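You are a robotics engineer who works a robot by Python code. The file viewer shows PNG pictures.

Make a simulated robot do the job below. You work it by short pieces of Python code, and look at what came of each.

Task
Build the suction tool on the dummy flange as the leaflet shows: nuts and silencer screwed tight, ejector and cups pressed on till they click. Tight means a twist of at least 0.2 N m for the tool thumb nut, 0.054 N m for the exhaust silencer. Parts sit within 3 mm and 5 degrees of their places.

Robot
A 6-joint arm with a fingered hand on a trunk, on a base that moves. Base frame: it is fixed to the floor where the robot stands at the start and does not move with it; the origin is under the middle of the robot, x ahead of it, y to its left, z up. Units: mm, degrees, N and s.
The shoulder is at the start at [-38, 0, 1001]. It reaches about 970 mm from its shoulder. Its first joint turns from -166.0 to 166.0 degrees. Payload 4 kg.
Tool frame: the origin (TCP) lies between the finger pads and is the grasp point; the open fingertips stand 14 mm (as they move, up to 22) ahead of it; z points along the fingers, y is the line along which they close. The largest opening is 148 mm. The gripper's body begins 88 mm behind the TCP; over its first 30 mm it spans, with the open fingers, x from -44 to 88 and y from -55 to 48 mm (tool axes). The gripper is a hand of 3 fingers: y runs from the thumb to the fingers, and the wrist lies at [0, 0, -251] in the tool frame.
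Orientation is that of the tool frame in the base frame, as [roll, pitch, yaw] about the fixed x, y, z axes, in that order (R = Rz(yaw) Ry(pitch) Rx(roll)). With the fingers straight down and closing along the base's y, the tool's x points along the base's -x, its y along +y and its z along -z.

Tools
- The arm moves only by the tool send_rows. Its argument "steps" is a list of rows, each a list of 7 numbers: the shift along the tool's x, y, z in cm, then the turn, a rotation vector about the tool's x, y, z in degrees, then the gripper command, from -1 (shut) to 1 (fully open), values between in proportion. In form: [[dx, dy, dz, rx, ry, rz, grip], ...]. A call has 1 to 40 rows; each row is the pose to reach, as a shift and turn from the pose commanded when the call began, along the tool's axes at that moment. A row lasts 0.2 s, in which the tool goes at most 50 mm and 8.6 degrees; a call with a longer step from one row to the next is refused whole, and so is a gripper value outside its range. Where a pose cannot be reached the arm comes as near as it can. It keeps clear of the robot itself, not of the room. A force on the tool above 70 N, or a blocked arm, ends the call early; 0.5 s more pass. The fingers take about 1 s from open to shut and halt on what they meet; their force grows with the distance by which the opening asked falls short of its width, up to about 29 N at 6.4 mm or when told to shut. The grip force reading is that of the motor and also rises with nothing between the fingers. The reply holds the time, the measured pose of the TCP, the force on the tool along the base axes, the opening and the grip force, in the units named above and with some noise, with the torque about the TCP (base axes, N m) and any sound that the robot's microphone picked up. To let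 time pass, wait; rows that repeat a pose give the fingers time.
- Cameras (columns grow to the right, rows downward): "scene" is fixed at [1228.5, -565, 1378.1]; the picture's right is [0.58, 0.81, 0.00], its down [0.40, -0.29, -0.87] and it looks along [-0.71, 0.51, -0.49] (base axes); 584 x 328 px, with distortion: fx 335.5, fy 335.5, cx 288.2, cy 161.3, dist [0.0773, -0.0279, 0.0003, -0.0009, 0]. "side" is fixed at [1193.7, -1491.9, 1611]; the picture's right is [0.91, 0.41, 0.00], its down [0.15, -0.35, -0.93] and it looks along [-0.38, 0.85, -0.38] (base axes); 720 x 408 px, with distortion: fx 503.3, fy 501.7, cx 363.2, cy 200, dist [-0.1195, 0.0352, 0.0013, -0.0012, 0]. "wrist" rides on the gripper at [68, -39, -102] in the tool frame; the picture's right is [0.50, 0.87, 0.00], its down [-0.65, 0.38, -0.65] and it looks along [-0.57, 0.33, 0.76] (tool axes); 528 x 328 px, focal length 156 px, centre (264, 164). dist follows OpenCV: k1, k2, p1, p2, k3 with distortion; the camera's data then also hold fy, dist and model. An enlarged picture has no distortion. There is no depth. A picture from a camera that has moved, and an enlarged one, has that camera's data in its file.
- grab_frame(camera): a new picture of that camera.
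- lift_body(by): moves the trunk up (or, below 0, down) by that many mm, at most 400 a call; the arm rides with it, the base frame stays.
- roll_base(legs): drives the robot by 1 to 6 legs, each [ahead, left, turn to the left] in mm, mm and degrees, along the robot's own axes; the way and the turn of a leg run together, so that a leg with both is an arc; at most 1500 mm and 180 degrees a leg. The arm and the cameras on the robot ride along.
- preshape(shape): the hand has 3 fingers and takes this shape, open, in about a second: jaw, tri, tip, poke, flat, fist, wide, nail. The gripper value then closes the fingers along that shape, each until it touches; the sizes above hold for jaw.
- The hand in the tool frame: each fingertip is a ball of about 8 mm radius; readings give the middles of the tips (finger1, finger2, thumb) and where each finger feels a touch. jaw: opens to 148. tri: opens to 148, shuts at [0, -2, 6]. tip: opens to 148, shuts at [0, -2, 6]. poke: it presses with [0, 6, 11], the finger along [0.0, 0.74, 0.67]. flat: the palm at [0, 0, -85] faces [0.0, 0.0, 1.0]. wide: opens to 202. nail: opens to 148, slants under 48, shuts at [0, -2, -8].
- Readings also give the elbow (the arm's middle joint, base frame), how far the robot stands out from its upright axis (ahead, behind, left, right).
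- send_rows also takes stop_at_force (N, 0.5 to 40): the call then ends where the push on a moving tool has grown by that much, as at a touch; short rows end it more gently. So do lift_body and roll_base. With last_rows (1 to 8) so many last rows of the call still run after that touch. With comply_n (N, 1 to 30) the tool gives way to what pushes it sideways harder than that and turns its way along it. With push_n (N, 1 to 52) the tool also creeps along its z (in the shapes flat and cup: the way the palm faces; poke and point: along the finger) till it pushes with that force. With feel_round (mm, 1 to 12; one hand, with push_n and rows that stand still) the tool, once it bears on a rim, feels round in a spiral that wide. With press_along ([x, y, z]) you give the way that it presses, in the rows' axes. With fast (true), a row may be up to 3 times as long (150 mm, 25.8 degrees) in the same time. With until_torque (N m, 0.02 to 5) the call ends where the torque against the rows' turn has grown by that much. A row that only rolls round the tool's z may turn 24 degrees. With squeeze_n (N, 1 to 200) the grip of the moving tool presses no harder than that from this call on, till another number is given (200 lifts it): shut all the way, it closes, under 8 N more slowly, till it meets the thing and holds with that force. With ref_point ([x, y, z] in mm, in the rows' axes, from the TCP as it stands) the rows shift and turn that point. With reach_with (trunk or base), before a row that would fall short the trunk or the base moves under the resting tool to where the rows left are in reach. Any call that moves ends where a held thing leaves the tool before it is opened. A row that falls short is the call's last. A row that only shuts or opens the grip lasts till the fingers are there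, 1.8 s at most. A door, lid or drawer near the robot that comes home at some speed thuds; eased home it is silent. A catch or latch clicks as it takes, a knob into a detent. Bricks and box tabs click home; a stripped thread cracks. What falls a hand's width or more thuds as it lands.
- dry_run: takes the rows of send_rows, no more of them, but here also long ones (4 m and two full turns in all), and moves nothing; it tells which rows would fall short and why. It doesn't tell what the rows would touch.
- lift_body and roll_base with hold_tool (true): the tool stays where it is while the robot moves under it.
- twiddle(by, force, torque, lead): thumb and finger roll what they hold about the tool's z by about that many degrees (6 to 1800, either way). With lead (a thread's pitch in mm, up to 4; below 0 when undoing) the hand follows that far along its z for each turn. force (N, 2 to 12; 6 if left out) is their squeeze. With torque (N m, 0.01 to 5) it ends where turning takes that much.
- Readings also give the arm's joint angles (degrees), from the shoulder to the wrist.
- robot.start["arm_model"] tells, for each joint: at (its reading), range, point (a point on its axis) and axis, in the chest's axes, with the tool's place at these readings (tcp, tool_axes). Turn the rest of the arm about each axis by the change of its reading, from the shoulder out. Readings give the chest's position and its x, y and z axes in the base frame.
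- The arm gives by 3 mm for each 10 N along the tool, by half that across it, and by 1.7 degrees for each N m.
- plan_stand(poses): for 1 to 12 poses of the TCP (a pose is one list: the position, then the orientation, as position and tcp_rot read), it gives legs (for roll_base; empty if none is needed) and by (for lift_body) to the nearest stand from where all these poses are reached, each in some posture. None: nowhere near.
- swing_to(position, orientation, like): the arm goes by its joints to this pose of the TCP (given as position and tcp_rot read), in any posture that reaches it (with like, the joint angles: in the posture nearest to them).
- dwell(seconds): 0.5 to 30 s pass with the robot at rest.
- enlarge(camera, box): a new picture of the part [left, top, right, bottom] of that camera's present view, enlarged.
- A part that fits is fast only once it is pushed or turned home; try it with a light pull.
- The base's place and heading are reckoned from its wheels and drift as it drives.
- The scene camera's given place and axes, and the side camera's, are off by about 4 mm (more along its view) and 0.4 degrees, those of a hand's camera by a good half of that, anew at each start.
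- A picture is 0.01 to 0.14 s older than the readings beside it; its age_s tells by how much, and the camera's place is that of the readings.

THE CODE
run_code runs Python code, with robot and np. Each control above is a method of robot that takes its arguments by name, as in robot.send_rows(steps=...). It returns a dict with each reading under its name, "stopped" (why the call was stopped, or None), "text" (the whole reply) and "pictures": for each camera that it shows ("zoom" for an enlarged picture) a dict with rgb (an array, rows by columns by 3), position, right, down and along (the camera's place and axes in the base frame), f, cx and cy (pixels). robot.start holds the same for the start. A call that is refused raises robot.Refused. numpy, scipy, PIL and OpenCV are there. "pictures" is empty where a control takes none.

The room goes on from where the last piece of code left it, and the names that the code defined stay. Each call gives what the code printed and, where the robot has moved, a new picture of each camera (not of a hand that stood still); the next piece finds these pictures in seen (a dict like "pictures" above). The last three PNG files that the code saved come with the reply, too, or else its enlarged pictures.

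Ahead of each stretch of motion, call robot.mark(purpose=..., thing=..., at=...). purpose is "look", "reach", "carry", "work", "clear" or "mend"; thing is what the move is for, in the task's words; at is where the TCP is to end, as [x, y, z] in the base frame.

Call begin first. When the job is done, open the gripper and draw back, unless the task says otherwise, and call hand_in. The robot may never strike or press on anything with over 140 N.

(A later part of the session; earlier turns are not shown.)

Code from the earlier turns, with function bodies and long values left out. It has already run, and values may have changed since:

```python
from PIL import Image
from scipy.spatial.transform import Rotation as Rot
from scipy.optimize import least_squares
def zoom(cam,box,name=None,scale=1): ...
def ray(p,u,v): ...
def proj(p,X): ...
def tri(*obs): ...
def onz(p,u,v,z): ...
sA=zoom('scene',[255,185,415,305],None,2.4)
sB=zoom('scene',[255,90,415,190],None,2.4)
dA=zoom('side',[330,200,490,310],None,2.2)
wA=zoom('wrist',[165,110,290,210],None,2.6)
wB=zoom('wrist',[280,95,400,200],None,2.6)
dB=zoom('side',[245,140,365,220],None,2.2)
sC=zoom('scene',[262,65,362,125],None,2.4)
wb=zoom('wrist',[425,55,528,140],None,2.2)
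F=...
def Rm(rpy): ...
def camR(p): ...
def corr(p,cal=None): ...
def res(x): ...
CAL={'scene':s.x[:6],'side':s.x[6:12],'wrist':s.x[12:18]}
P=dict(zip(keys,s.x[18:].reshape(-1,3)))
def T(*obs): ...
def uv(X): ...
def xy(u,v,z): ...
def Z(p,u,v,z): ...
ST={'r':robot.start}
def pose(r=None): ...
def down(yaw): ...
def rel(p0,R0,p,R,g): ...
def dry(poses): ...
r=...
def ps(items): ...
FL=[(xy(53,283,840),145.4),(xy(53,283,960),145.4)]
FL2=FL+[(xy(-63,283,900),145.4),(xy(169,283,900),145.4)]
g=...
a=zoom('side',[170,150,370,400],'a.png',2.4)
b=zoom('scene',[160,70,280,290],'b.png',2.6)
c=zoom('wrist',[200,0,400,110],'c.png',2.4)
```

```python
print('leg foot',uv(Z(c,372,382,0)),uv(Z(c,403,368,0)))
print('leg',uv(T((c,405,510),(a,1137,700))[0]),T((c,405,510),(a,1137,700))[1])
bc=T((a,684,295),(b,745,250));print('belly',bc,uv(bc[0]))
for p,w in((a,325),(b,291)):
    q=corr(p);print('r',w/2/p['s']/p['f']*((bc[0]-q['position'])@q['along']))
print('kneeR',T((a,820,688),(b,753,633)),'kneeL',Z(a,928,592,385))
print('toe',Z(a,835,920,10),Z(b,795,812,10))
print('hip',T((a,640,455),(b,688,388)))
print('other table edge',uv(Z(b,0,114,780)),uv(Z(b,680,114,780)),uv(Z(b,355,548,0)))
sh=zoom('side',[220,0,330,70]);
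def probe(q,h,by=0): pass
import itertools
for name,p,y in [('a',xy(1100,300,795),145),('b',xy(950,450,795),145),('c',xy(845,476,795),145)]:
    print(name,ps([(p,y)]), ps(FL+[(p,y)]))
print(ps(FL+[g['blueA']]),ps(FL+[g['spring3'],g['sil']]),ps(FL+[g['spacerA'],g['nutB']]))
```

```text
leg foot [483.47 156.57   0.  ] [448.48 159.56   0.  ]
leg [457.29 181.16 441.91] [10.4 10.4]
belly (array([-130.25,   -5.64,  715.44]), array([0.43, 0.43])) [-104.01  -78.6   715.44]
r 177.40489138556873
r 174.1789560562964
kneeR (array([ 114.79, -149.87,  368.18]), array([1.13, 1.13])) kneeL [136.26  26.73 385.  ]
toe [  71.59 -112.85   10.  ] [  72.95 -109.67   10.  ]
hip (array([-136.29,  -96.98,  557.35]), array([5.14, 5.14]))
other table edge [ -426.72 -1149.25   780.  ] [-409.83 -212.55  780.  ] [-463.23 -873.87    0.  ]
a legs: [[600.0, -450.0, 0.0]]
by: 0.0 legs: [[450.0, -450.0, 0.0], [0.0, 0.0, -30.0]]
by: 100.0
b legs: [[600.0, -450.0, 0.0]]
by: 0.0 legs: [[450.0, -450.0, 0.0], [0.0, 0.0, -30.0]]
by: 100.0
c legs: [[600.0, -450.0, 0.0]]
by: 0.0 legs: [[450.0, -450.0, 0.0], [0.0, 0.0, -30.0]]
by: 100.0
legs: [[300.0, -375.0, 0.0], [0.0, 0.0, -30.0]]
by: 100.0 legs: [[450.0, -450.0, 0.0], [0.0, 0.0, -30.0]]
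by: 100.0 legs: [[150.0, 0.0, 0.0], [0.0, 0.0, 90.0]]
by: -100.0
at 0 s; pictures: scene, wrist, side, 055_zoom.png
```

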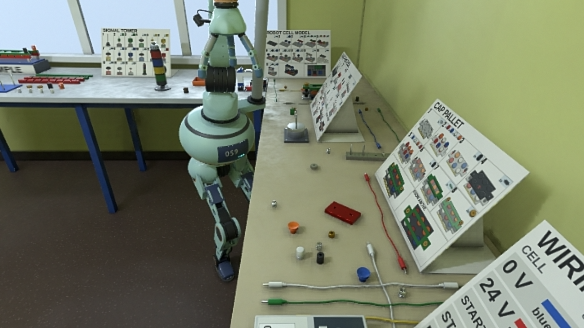

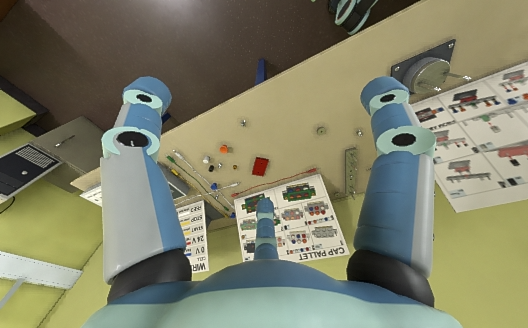

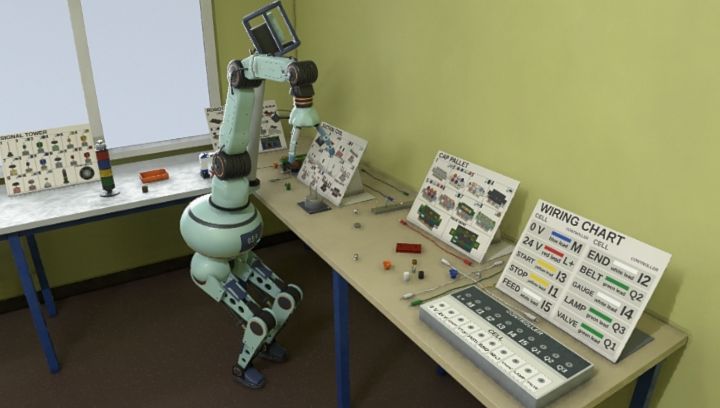

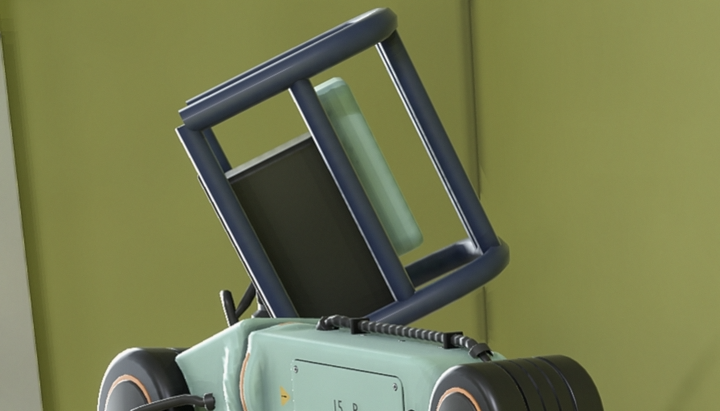

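```python
from scipy.spatial.transform import Slerp
LOG=[]
CMD={'p':np.array(robot.start['position'],float),'R':Rm(robot.start['tcp_rot']),'g':1.0}
def show(r,extra=()):
    p,R=pose(r)
    s=f"t={r['time_s']} pos={r['position']} uv={uv(p)} rot={r['tcp_rot']} F={r['ft_force']} M={r['moment']} gap={r['finger_gap']} ff={r['finger_force']} stopped={r['stopped']}"
    print(s)
    known={'stopped','text','time_s','position','tcp_rot','ft_force','moment','finger_gap','finger_force','shape','fingertips','joint angles','elbow','trunk travel left (down, up)','robot x, y, heading','stands out','chest position','chest axes','pictures'}
    for k in r:
        if k not in known or k in extra: print('   ',k,':',r[k])
def took(r,sync=False):
    ST['r']=r; LOG.append({k:v for k,v in r.items() if k!='pictures'})
    if sync: CMD['p'],CMD['R']=pose(r)
    return r
def drive(u,v,h_uv=90.,**kw):
    x,y,h=ST['r']['robot x, y, heading']
    tgt=xy(u,v,0)[:2]; dh=(h_uv-34.6)-h
    d=Rot.from_euler('z',-h,degrees=True).as_matrix()[:2,:2]@(tgt-[x,y])
    t=np.radians(dh)
    if abs(t)>1e-3: d=np.linalg.solve(np.array([[np.sin(t),-(1-np.cos(t))],[1-np.cos(t),np.sin(t)]])/t,d)
    print('leg',d,dh)
    r=took(robot.roll_base(legs=[[float(d[0]),float(d[1]),float(dh)]],**kw),True); show(r,('robot x, y, heading','chest position','joint angles'))
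    print('base uv',uv(list(r['robot x, y, heading'][:2])+[0]))
    return r
print([robot.grab_frame(camera='wrist')['pictures']['wrist']['position'] for i in range(4)])
robot.mark(purpose='reach',thing='red adapter plate',at=[695,9,795])
r=drive(80,55)
print(r['text'])
```

```text
[array([ 327. , -195.2, 1246.5]), array([ 327. , -195.2, 1246.5]), array([ 327. , -195.2, 1246.5]), array([ 327. , -195.2, 1246.5])]
leg [ 89.93 -44.56] 55.3
t=2.9 pos=[448.8, 239.7, 1144.5] uv=[ 233.31  452.15 1144.5 ] rot=[-180.0, -0.1, -124.6] F=[-0.9, 0.0, -0.4] M=[0.04, -0.03, -0.01] gap=147.8 ff=0.1 stopped=None
    joint angles : [24.2, 1.3, 0.0, 78.6, 4.6, 89.8, -113.9]
    robot x, y, heading : [93.7, 3.5, 55.6]
    chest position : [57.1, -50.3, 1005.4]
base uv [75.14 56.09  0.  ]
time_s: 2.9
position: [448.8, 239.7, 1144.5]
tcp_rot: [-180.0, -0.1, -124.6]
ft_force: [-0.9, 0.0, -0.4]
moment: [0.04, -0.03, -0.01]
finger_gap: 147.8
finger_force: 0.1
shape: jaw
fingertips: [[70.8, 41.7, 5.6], [-71.1, 41.5, 5.9], [-0.8, -82.4, 5.5]]
joint angles: [24.2, 1.3, 0.0, 78.6, 4.6, 89.8, -113.9]
elbow: [155.7, 54.3, 1360.4]
trunk travel left (down, up): [-150.0, 167.0]
robot x, y, heading: [93.7, 3.5, 55.6]
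stands out: [477.0, 316.0, 393.0, 260.0]
chest position: [57.1, -50.3, 1005.4]
chest axes: [[0.557, 0.8071, -0.196], [-0.8231, 0.5679, -0.0003], [0.111, 0.1615, 0.9806]]
at 3 s; pictures: scene, wrist, side
```

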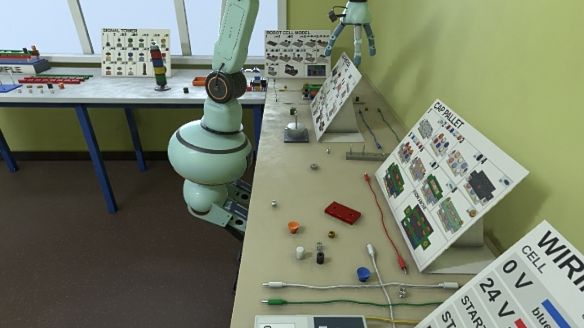

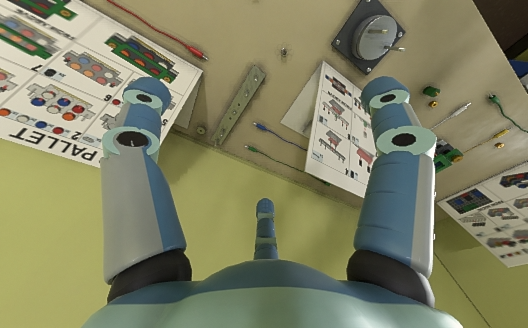

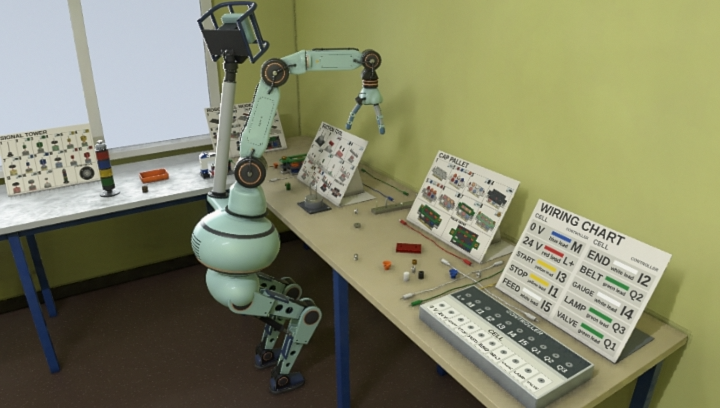

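```python
w1a=zoom('wrist',[325,0,425,80],'a.png',2.6)
w1b=zoom('wrist',[170,40,300,155],'b.png',2.6)
c=zoom('side',[295,120,370,210],'c.png',2.2)
w1c=zoom('wrist',[410,70,528,190],None,2.6)
```

```text
at 3 s; pictures: a.png, b.png, c.png
```

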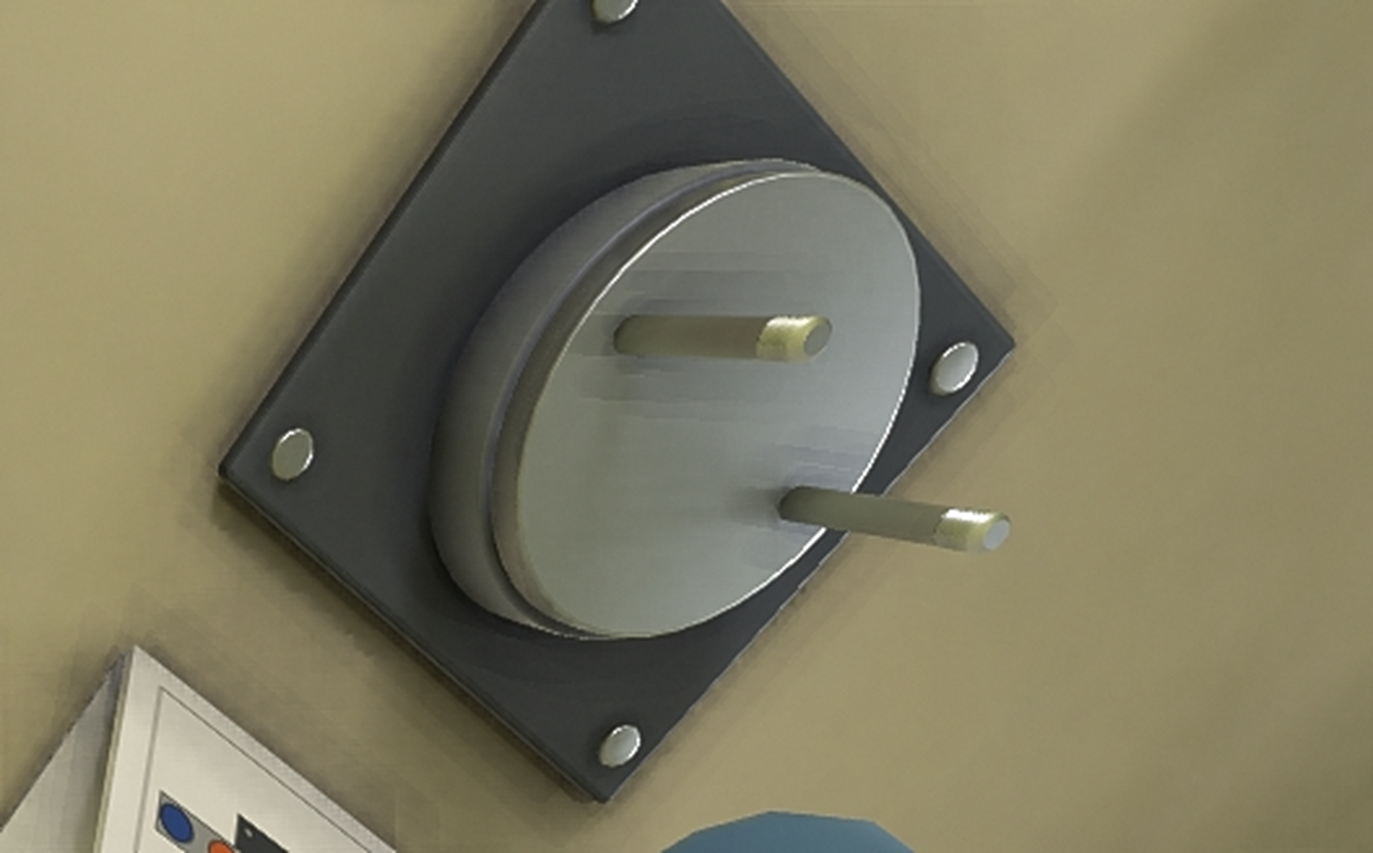

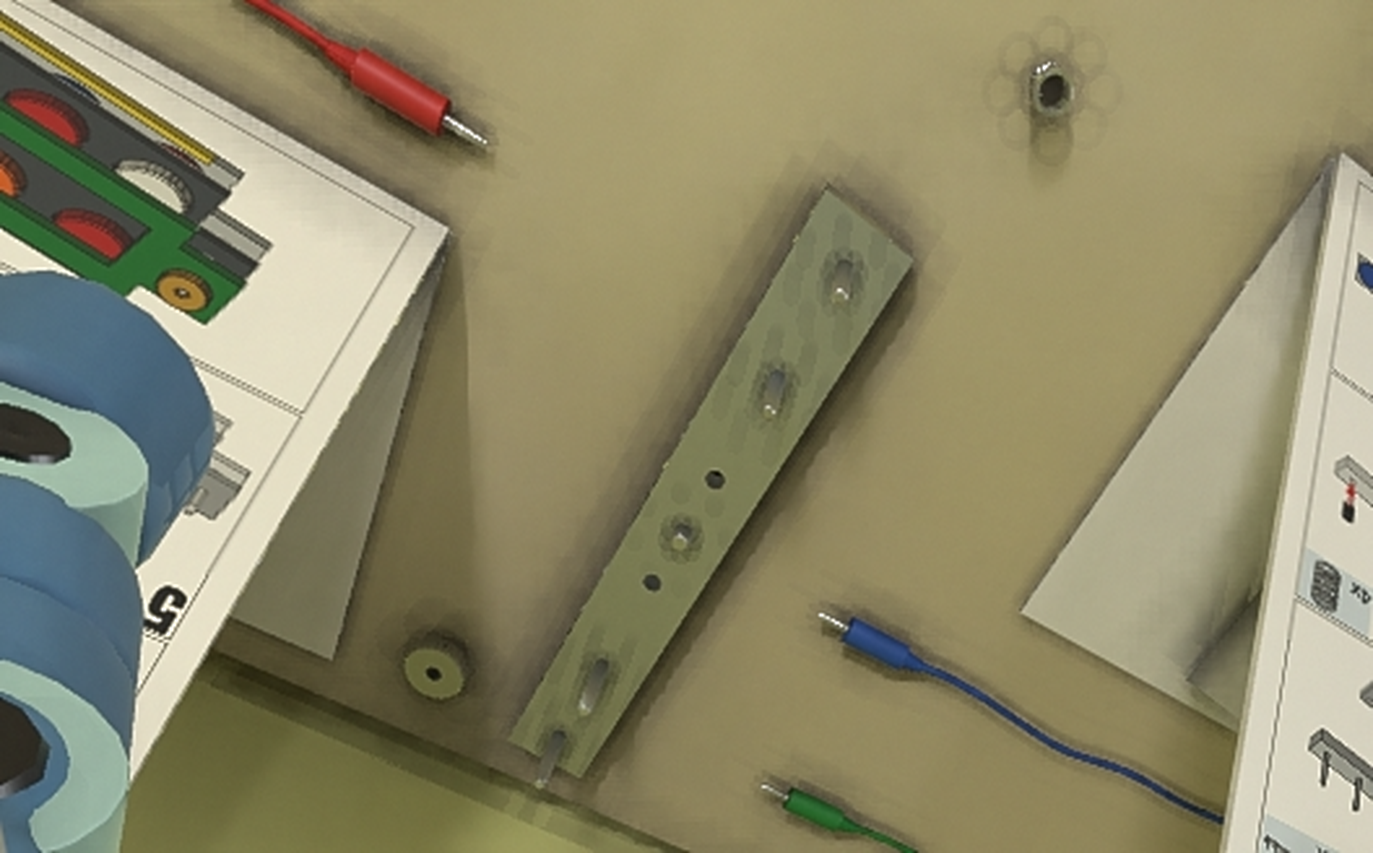

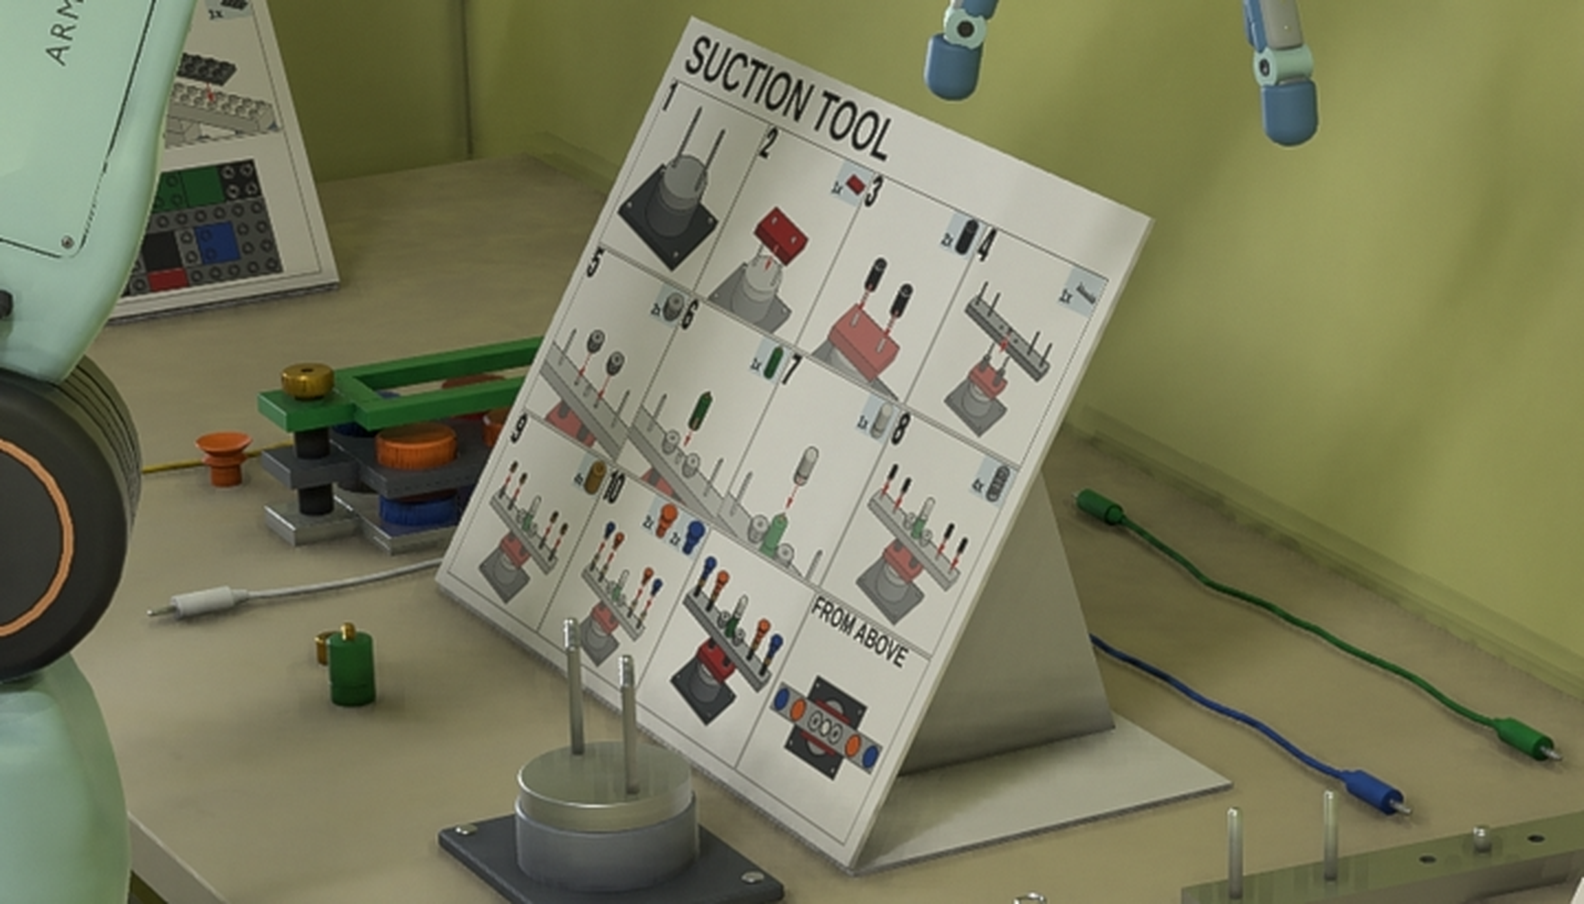

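```python
DR={0:np.zeros(3),1:np.zeros(3)}; PIV={0:np.zeros(3),1:np.array([95.,5,0])}; CUR={'stand':1,'n':1}
PN={}   # per-pose reading noise
for p in (wA,wB,wb): p['stand']=0;p['pid']=0
for p in (w1a,w1b,w1c): p['stand']=1;p['pid']=1
def drift(k,dr=None):
    d=(dr or DR)[k]; R=Rot.from_euler('z',d[2],degrees=True).as_matrix()
    return R,PIV[k]+np.array([d[0],d[1],0])-R@PIV[k]
def corr(p,cal=None,dr=None,pn=None):
    c=(cal or CAL)[p['cam']].copy()
    if p['cam']=='wrist': c=c+(PN if pn is None else pn).get(p.get('pid'),0)
    R=camR(p); U_,_,Vt=np.linalg.svd(R); R=U_@Vt
    q=dict(p); pos=np.array(p['position'],float)+R@c[:3]
    R2=R@Rot.from_rotvec(np.radians(c[3:])).as_matrix()
    if p['cam']=='wrist':
        A,t=drift(p['stand'],dr); pos=A@pos+t; R2=A@R2
    q['position']=pos; q['right'],q['down'],q['along']=R2.T
    return q
_z=zoom
def zoom(cam,box,name=None,scale=1):
    r=robot.enlarge(camera=cam,box=[float(v) for v in box])
    p=dict(r['pictures']['zoom']); p['s']=scale; p['cam']=cam; p['stand']=CUR['stand']; p['pid']=len(LOG)
    p['tcp']=pose()
    if name:
        im=Image.fromarray(p['rgb'])
        if scale!=1: im=im.resize((int(round(im.width*scale)),int(round(im.height*scale))),Image.LANCZOS)
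        im.save(name)
    return p
def O2W(p,R=None):
    A,t=drift(CUR['stand']); return (A@p+t) if R is None else (A@p+t,A@R)
def W2O(p,R=None):
    A,t=drift(CUR['stand']); p=np.array(p,float); return A.T@(p-t) if R is None else (A.T@(p-t),A.T@R)
EXTRA=[]
def BA(verbose=True):
    global CAL
    keys=list(F); sts=[k for k in DR if k!=0]
    pids=sorted({p['pid'] for k in keys for p,u,v in F[k] if p['cam']=='wrist'})
    X0=[P[k] if k in P else T(*F[k])[0] for k in keys]
    x0=np.r_[CAL['scene'],CAL['side'],CAL['wrist'],np.ravel([DR[k] for k in sts]),np.ravel([PN.get(i,np.zeros(6)) for i in pids]),np.ravel(X0)]
    n1=18+3*len(sts); n2=n1+6*len(pids)
    def unpack(x):
        cal={'scene':x[:6],'side':x[6:12],'wrist':x[12:18]}
        dr={0:np.zeros(3),**dict(zip(sts,x[18:n1].reshape(-1,3)))}
        return cal,dr,dict(zip(pids,x[n1:n2].reshape(-1,6))),dict(zip(keys,x[n2:].reshape(-1,3)))
    def res(x,rep=False):
        cal,dr,pn,Q=unpack(x); cache={}
        r=[x[:6]/[3,3,5,.25,.25,.25],x[6:12]/[3,3,5,.25,.25,.25],x[12:18]/[1.6,1.6,2.5,.14,.14,.14]]
        r+=[dr[k]/[15,15,2] for k in sts]+[pn[i]/[.3,.3,.3,.06,.06,.06] for i in pids]
        for k in keys:
            for p,u,v in F[k]:
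                if id(p) not in cache: cache[id(p)]=corr(p,cal,dr,pn)
                e=(proj(cache[id(p)],Q[k])-[u,v]); r.append(e/1.5)
                if rep and np.abs(e).max()>3.5: print('  outlier',k,p['cam'],p.get('pid'),e)
        for f in EXTRA: r.append(np.atleast_1d(f(Q)))
        return np.concatenate(r)
    s=least_squares(res,x0,loss='soft_l1',f_scale=2,x_scale='jac',max_nfev=30)
    cal,dr,pn,Q=unpack(s.x); CAL=cal; DR.update(dr); PN.update(pn); P.update(Q); res(s.x,True)
    if verbose: print('cost',round(s.cost,1),'n',len(s.fun)-len(s.x),'wrist',CAL['wrist'],'drift',{k:DR[k] for k in sts})
def same_z(ks,sg): return lambda Q:(np.array([Q[k][2] for k in ks])-np.mean([Q[k][2] for k in ks]))/sg
def vertical(a,b,sg=.4): return lambda Q:(Q[a]-Q[b])[:2]/sg
EXTRA+=[same_z(['barh1','barh2','st1bot','st2bot'],.5),same_z(['ph1','ph2'],.2),same_z(['orangeA','blueA'],.3),same_z(['studLtop','studRtop'],.15),vertical('studRtop','studRbot'),vertical('studLtop','studLbot')]
F['studRtop'].append((w1a,817,338));F['studLtop'].append((w1a,996,534))
F['studRbot'].append((w1a,631,336));F['studLbot'].append((w1a,796,503))
F['barh1'].append((w1b,715,480));F['barh2'].append((w1b,652,582));F['nip'].append((w1b,680,539))
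F['nutB']=[(wB,665,813),(w1b,433,674)]
F['boltFR']=[(sB,479,389),(dB,1059,761),(w1a,293,454)]
F['boltNR']=[(sB,321,388),(dB,863,805),(w1a,616,2)]
F['boltNL']=[(sB,319,301),(dB,737,706),(w1a,956,368)]
F['boltFR'].append((wb,50,119))
EXTRA+=[same_z(['boltFR','boltNR','boltNL'],.2),same_z(['nutA','nutB'],.4)]
BA()
for k in F: print(k.ljust(10),P[k],uv(P[k]))
Image.fromarray(w1c['rgb']).resize((1373,853),Image.LANCZOS).save('a.png')
```

```text
outlier boltFR wrist 1 [3.92 1.27]
  outlier boltFR wrist 0 [-16.98 247.03]
cost 366.2 n 99 wrist [-0.1   0.56  1.21 -0.22  0.11  0.07] drift {1: array([-0.48,  5.17, -0.32])}
ph1        [673.54  -7.67 791.64] [558.77 376.16 791.64]
ph2        [723.62   7.26 791.65] [591.51 416.88 791.65]
collarA    [748.59 -85.93 791.51] [664.99 354.35 791.51]
spacerA    [ 797.61 -165.47  801.68] [750.5  316.71 801.68]
orangeA    [ 677.94 -156.27  801.75] [646.77 256.33 801.75]
blueA      [ 890.79 -122.79  801.76] [802.96 404.75 801.76]
sil        [ 758.97 -195.68  804.02] [735.85 269.9  804.02]
nutA       [455.35  95.69 793.53] [320.47 337.33 793.53]
barh1      [528.91 324.79 793.69] [250.94 567.68 793.69]
barh2      [562.83 363.88 793.86] [256.66 619.12 793.86]
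nip        [545.37 343.75 801.77] [253.71 592.64 801.77]
st1top     [469.46 256.58 831.94] [240.73 477.78 831.94]
st2top     [498.04 290.48 831.33] [245.01 521.91 831.33]
st1bot     [470.6  256.76 793.84] [241.57 478.58 793.84]
st2bot     [499.46 290.16 793.89] [246.36 522.45 793.89]
studLtop   [183.52 218.69 885.28] [ 26.88 284.22 885.28]
studRtop   [226.45 188.74 885.3 ] [ 79.23 283.95 885.3 ]
studRbot   [226.38 189.02 825.82] [ 79.01 284.14 825.82]
studLbot   [183.64 218.64 825.42] [ 27.01 284.24 825.42]
ejtop      [ -4.27 336.42 814.86] [-194.55  274.49  814.86]
nutB       [667.61 397.56 793.54] [323.78 706.34 793.54]
boltFR     [272.23 205.46 788.14] [107.41 323.71 788.14]
boltNR     [226.9  140.78 788.17] [106.83 244.72 788.17]
boltNL     [136.21 202.5  788.24] [ -2.87 244.03 788.24]
at 3 s; pictures: a.png
```

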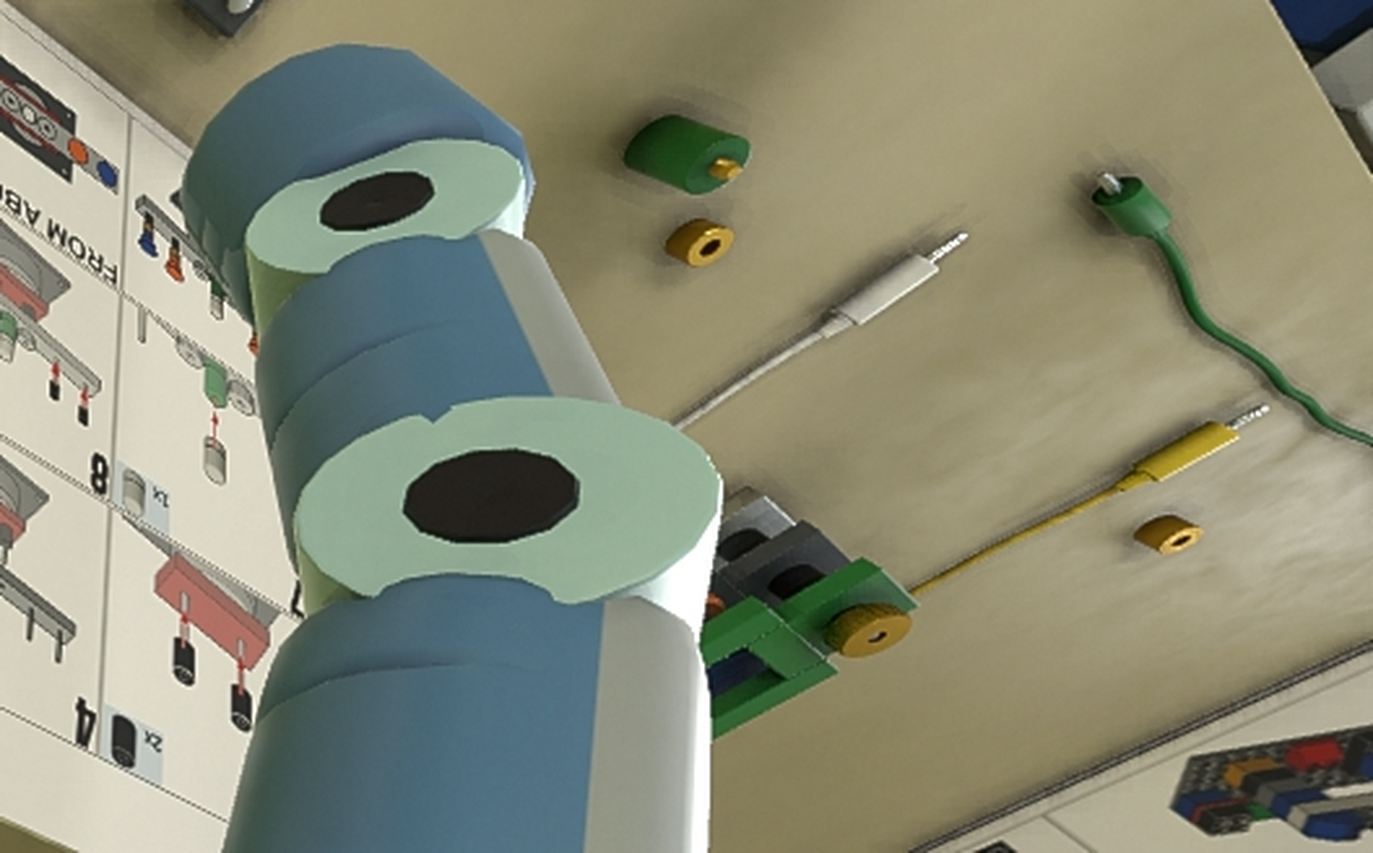

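```python
F['boltFR'].pop(); F['boltNR'].append((wb,50,119))
F['ejtop'].append((w1c,733,171))
F['collarB']=[(sC,474,562),(dB,582,491),(w1c,711,247)]
F['collarC']=[(sC,352,274),(w1c,1181,541)]
F['palnut']=[(sC,628,235),(dB,559,191),(w1c,878,636)]
EXTRA+=[same_z(['collarA','collarB','collarC'],.3)]
BA()
for k in ['ph1','ph2','studLtop','studRtop','ejtop','collarB','collarC','nutB']: print(k.ljust(10),P[k],uv(P[k]))
def G(gap): return float(np.clip(gap/74.-1,-1,1))
def plan(way,v=42.,w=7.5,acc=14.,vend=None,blend=60.):
    """way: list of (p_world,R_world,grip); returns sampled (p,R,g) in odometry frame"""
    pts=[CMD['p']];Rs=[CMD['R']];gs=[CMD['g']]
    for p,R,g in way:
        if R is None: p=W2O(p);R=Rs[-1]
        else: p,R=W2O(p,R)
        pts.append(p);Rs.append(R);gs.append(gs[-1] if g is None else g)
    pts=np.array(pts);n=len(pts)
    tt=np.linspace(0,n-1,400*(n-1)+1)
    pp=np.c_[[np.interp(tt,range(n),pts[:,i]) for i in range(3)]].T
    for i in range(1,n-1):
        la=np.linalg.norm(pts[i]-pts[i-1]);lb=np.linalg.norm(pts[i+1]-pts[i])
        if min(la,lb)<1e-6: continue
        b=min(blend,.5*la,.5*lb);ta,tb=i-b/la,i+b/lb
        A=pts[i]+(pts[i-1]-pts[i])*b/la;B=pts[i]+(pts[i+1]-pts[i])*b/lb
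        m=(tt>=ta)&(tt<=tb);s=np.interp(tt[m],[ta,i,tb],[0,.5,1])[:,None]
        pp[m]=(1-s)**2*A+2*s*(1-s)*pts[i]+s**2*B
    sl=Slerp(range(n),Rot.from_matrix(Rs));RR=sl(tt);gg=np.interp(tt,range(n),gs)
    dl=np.linalg.norm(np.diff(pp,axis=0),axis=1);da=np.degrees((RR[:-1].inv()*RR[1:]).magnitude())
    ds=np.maximum.reduce([dl,da*v/w,np.abs(np.diff(gg))*v/.35])+1e-9;S=np.r_[0,np.cumsum(ds)]
    ss=np.linspace(0,S[-1],2000);sm=(ss[1:]+ss[:-1])/2
    vel=np.minimum.reduce([np.full_like(sm,v),np.sqrt(2*acc*sm),np.sqrt(2*acc*.7*(S[-1]-sm))])
    tm=np.r_[0,np.cumsum(np.diff(ss)/vel)];N=max(1,int(np.ceil(tm[-1])))
    sk=np.interp(np.arange(1,N+1)/N*tm[-1],tm,ss);tk=np.clip(np.interp(sk,S,tt),0,n-1);tk[-1]=n-1
    return [(np.array([np.interp(t,tt,pp[:,i]) for i in range(3)]),sl([t]).as_matrix()[0],float(np.interp(t,tt,gg))) for t in tk]
def send(seq,quiet=False,extra=(),sync=None,**kw):
    rows=[rel(CMD['p'],CMD['R'],p,R,g) for p,R,g in seq]
    r=robot.send_rows(steps=[[float(x) for x in q] for q in rows],**kw)
    if sync is None: sync=bool(r['stopped']) or 'push_n' in kw or 'comply_n' in kw
    took(r,sync)
    if not sync: CMD['p'],CMD['R']=seq[-1][0].copy(),seq[-1][1].copy()
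    CMD['g']=seq[-1][2]
    if not quiet:
        show(r,extra)
        p,R=pose(r); print('    err',p-seq[-1][0],np.degrees(Rot.from_matrix(R@seq[-1][1].T).as_rotvec()),'rows',len(seq))
    return r
def check(seq):
    r=robot.dry_run(steps=[[float(x) for x in rel(CMD['p'],CMD['R'],p,R,g)] for p,R,g in seq]); return r['text'].split('\n')[0]
def move(way,pk={},**kw):
    seq=plan(way,**pk); assert len(seq)<=40,len(seq)
    c=check(seq)
    if 'every row' not in c: raise RuntimeError(c)
    return send(seq,**kw)
def mark(purpose,thing,at): robot.mark(purpose=purpose,thing=thing,at=[round(float(x),1) for x in W2O(at)])
up=np.array([0,0,1.])
pc=(P['ph1']+P['ph2'])/2; d=P['ph2']-P['ph1']; py=np.degrees(np.arctan2(d[1],d[0]))+180; Rp=down(py)
gp=pc+Rp[:,1]*11; gp[2]=796
print(py,gp)
mark('reach','red adapter plate',gp)
r=move([(xy(440,410,1020),down(py+12),G(120)),(gp+up*55,Rp,G(98))],extra=('fingertips','joint angles','chest position'))
```

```text
outlier nip wrist 0 [-0.5   3.61]
  outlier collarB scene None [-4.08  0.26]
cost 24.9 n 111 wrist [-0.15  0.58  0.78 -0.16  0.1   0.08] drift {1: array([-0.47,  4.25, -0.31])}
ph1        [672.9   -8.4  791.69] [558.66 375.19 791.69]
ph2        [722.98   6.51 791.69] [591.41 415.9  791.69]
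studLtop   [183.52 217.22 886.04] [ 27.71 283.01 886.04]
studRtop   [226.38 187.29 886.06] [ 79.99 282.72 886.06]
ejtop      [ -2.85 333.19 816.49] [-191.54  272.64  816.49]
collarB    [-39.65 374.38 791.38] [-245.23  285.65  791.38]
collarC    [-364.21  547.79  791.41] [-610.85  244.09  791.41]
nutB       [667.11 395.88 793.87] [324.32 704.68 793.87]
196.58164573749661 [694.8   9.6 796. ]
t=6.3 pos=[694.0, 9.8, 849.8] uv=[565.69 402.15 849.8 ] rot=[179.8, 0.1, -163.0] F=[0.0, -0.4, -0.4] M=[0.03, 0.01, 0.0] gap=98.2 ff=0.1 stopped=None
    fingertips : [[49.7, 29.7, 6.3], [-48.6, 28.1, 6.0], [0.4, -56.7, 5.8]]
    joint angles : [54.2, 39.9, 0.0, 71.3, 10.7, 62.5, -110.4]
    joints allow a turn about the tool's z of : [280.0, -60.0]
    chest position : [57.5, -50.4, 1005.4]
    err [-1.27  1.24 -1.2 ] [ 0.22 -0.04  0.11] rows 15
at 6 s; pictures: scene, wrist, side
```

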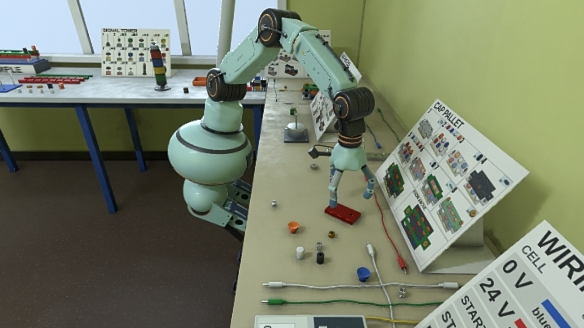

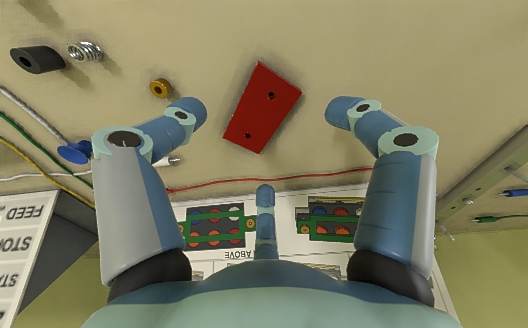

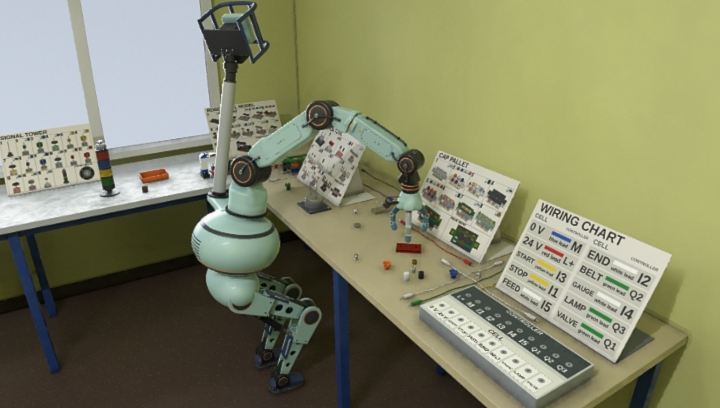

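```python
w2a=zoom('wrist',[150,50,330,165],'a.png',2.6)
s2=zoom('scene',[300,140,400,230],'b.png',2.4)
w2b=zoom('wrist',[0,25,180,170],'c.png',2.6)
```

```text
at 6 s; pictures: a.png, b.png, c.png
```

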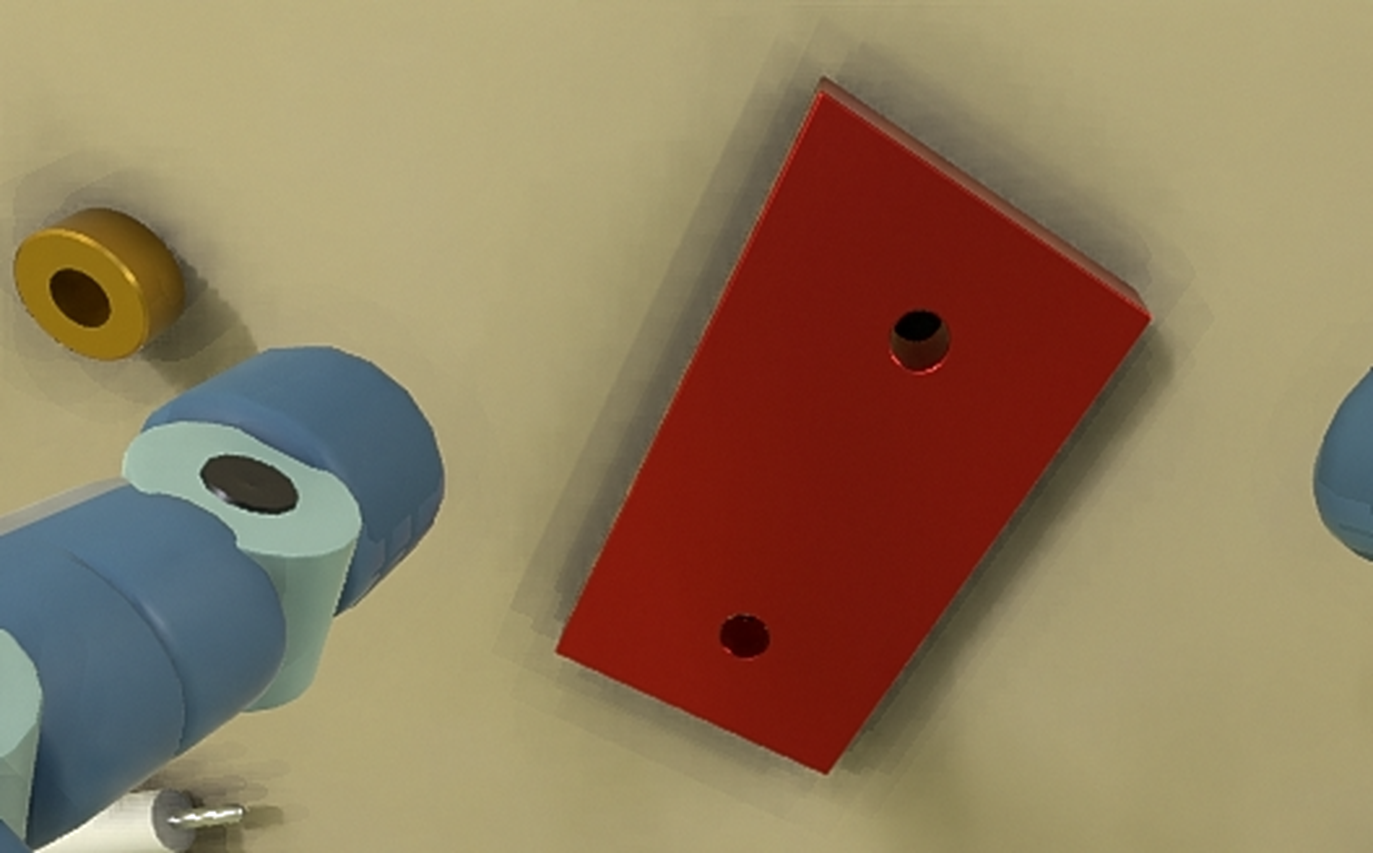

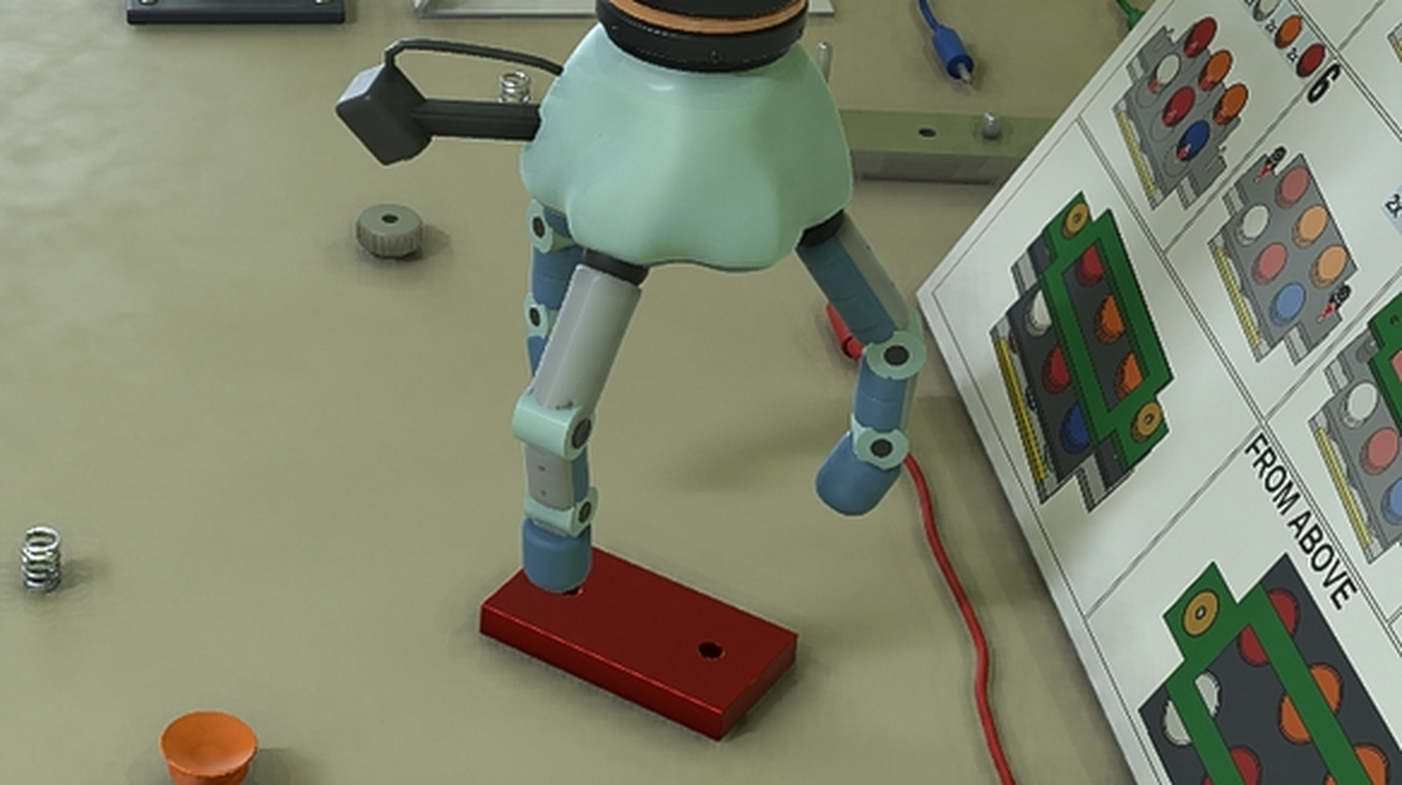

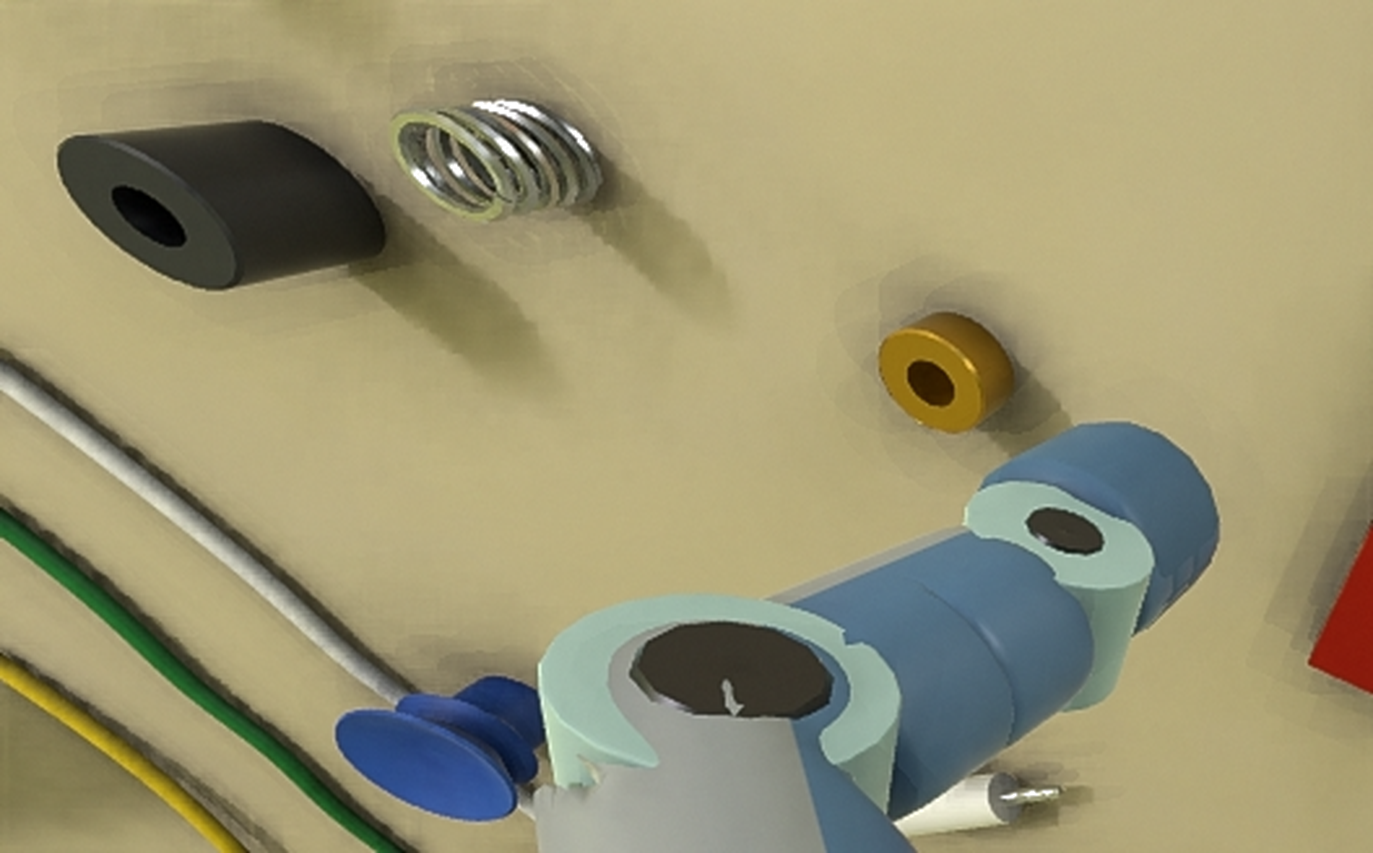

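```python
F['ph1'].append((w2a,920,342));F['ph2'].append((w2a,745,636))
F['collarA'].append((w2a,80,297));F['spacerA'].append((w2b,149,215));F['blueA'].append((w2b,427,763))
F['spring2']=[(sA,597,386),(dA,815,548),(wA,620,482),(w2b,457,164)]
F['pc1']=[(sA,634,165),(dA,671,399),(wA,929,414),(w2a,820,93),(s2,481,606)]
F['pc2']=[(sA,696,108),(dA,679,348),(wA,1036,432),(w2a,1151,318)]
F['pc3']=[(sA,874,184),(dA,880,360),(wA,992,568),(w2a,829,774),(s2,798,635)]
F['pc4']=[(sA,816,246),(dA,877,410),(wA,892,550),(w2a,556,652),(s2,722,712)]
EXTRA+=[same_z(['ph1','ph2','pc1','pc2','pc3','pc4'],.3)]
BA()
for k in ['ph1','ph2','pc1','pc2','pc3','pc4','collarA','spacerA','spring2','studLtop','studRtop']: print(k.ljust(10),P[k],uv(P[k]))
print([np.linalg.norm(P[a]-P[b]) for a,b in[('pc1','pc2'),('pc2','pc3'),('pc3','pc4'),('pc4','pc1'),('ph1','ph2')]])
p,R=O2W(*pose())
for t in ST['r']['fingertips']: print(proj(corr(s2),p+R@t),proj(corr(w2a),p+R@t),proj(corr(w2b),p+R@t))
def width(p,a,b,X):
    q=corr(p);o,d1=ray(q,*a);o,d2=ray(q,*b);return np.linalg.norm(X-o)*np.linalg.norm(d1-d2)
print('hole',width(w2a,(890,342),(950,342),P['ph1']),'stud',width(w1a,(740,316),(740,359),P['studRtop']-up*20))
print('table',T((s2,721,740),(dA,876,434)),T((w2a,823,76),(s2,481,632)))
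```

```text
outlier nip wrist 0 [-0.68  3.91]
  outlier collarB scene None [-3.94  0.32]
cost 38.9 n 158 wrist [-1.94  2.63  2.81 -0.18  0.06  0.11] drift {1: array([ 0.99, -0.61, -0.32])}
ph1        [675.67  -9.12 792.3 ] [561.35 376.17 792.3 ]
ph2        [725.4    5.46 792.3 ] [594.   416.41 792.3 ]
pc1        [665.78 -38.   792.08] [569.6  346.78 792.08]
pc2        [651.75   9.43 792.12] [531.13 377.86 792.12]
pc3        [735.44  34.39 791.98] [585.84 445.93 791.98]
pc4        [749.5  -13.24 792.21] [624.46 414.7  792.21]
collarA    [750.43 -87.47 792.6 ] [667.38 354.12 792.6 ]
spacerA    [ 799.15 -166.76  802.64] [752.5  316.52 802.64]
spring2    [ 765.5  -142.16  797.93] [710.83 317.67 797.93]
studLtop   [187.82 215.49 887.13] [ 32.24 284.03 887.13]
studRtop   [230.51 185.64 887.14] [ 84.33 283.7  887.14]
[np.float64(49.459244983842545), np.float64(87.33232593742925), np.float64(49.660755140574366), np.float64(87.30847799055347), np.float64(51.8234148338142)]
[569.18 377.27] [1425.37  473.69] [1997.74  522.89]
[838.13 483.83] [ 890.93 1036.87] [1573.85  969.59]
[561.58 555.  ] [395.93 471.09] [1181.24  520.83]
hole 7.93708305374767 stud 6.186821458318101
table (array([749.29, -11.8 , 780.81]), array([0.2, 0.2])) (array([665.78, -37.74, 781.03]), array([0.39, 0.39]))
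at 6 s; pictures: none, as the robot has not moved
```

```python
def sync(): CMD['p'],CMD['R']=pose()
def here(): return O2W(*pose())
def line(p1,R1=None,g=None,step=5.):
    p1=W2O(p1); R0=CMD['R']; p0=CMD['p']; n=max(1,int(np.ceil(np.linalg.norm(p1-p0)/step)))
    R1=R0 if R1 is None else W2O(np.zeros(3),R1)[1]
    sl=Slerp([0,1],Rot.from_matrix([R0,R1])); g=CMD['g'] if g is None else g
    return [(p0+(p1-p0)*k/n,sl([k/n]).as_matrix()[0],CMD['g']+(g-CMD['g'])*k/n) for k in range(1,n+1)]
pc=(P['ph1']+P['ph2'])/2; d=P['pc3']+P['pc4']-P['pc1']-P['pc2']; py=np.degrees(np.arctan2(d[1],d[0]))+180; Rp=down(py)
gp=pc+Rp[:,1]*11; gp[2]=796
sync(); mark('reach','red adapter plate',gp)
r=move([(gp+up*6,Rp,G(88))],extra=('fingertips',)); sync()
r=send(line(gp-up*4,Rp,step=2),stop_at_force=3,extra=('fingertips',))
print(r['text'])
```

```text
t=7.6 pos=[697.7, 12.4, 802.8] uv=[567.26 406.39 802.8 ] rot=[-179.9, 0.0, -163.2] F=[0.6, 0.6, -0.5] M=[0.01, -0.01, 0.04] gap=88.3 ff=0.1 stopped=None
    fingertips : [[45.1, 26.1, 5.7], [-45.1, 26.2, 6.3], [-0.3, -52.0, 5.9]]
    joints allow a turn about the tool's z of : [280.0, -60.0]
    err [ 1.32 -0.3   0.8 ] [-0.1  -0.03 -0.06] rows 5
t=9.5 pos=[695.5, 11.3, 794.7] uv=[566.07 404.24 794.7 ] rot=[-179.9, 0.0, -163.2] F=[-0.6, 0.0, 0.9] M=[0.02, -0.02, -0.01] gap=88.3 ff=0.0 stopped=stopped in row 6: the force on the tool changed by as much as was asked; the commanded pose now lies on the row's line, as far along as the tool got
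    fingertips : [[45.1, 26.1, 5.7], [-45.1, 26.2, 6.3], [-0.3, -52.0, 5.9]]
    touch : [None, [-46.5, 29.4, 14.5], None]
    joints allow a turn about the tool's z of : [280.0, -60.0]
    stopped in row 6 : the force on the tool changed by as much as was asked; the commanded pose now lies on the row's line, as far along as the tool got
    err [-0.88 -1.4   2.7 ] [-0.1  -0.03 -0.06] rows 6
time_s: 9.5
position: [695.5, 11.3, 794.7]
tcp_rot: [-179.9, 0.0, -163.2]
ft_force: [-0.6, 0.0, 0.9]
moment: [0.02, -0.02, -0.01]
finger_gap: 88.3
finger_force: 0.0
shape: jaw
fingertips: [[45.1, 26.1, 5.7], [-45.1, 26.2, 6.3], [-0.3, -52.0, 5.9]]
touch: [-, [-46.5, 29.4, 14.5], -]
joint angles: [53.0, 44.0, 0.0, 73.1, 10.8, 56.4, -109.8]
elbow: [385.4, 20.1, 1207.7]
joints allow a turn about the tool's z of: [280.0, -60.0]
trunk travel left (down, up): [-150.0, 167.0]
robot x, y, heading: [93.8, 3.5, 55.6]
stands out: [427.0, 316.0, 392.0, 558.0]
chest position: [57.4, -50.4, 1005.4]
chest axes: [[0.5568, 0.8072, -0.196], [-0.8231, 0.5679, 0.0], [0.1113, 0.1614, 0.9806]]
stopped in row 6: the force on the tool changed by as much as was asked; the commanded pose now lies on the row's line, as far along as the tool got
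at 9 s; pictures: scene, wrist, side
```

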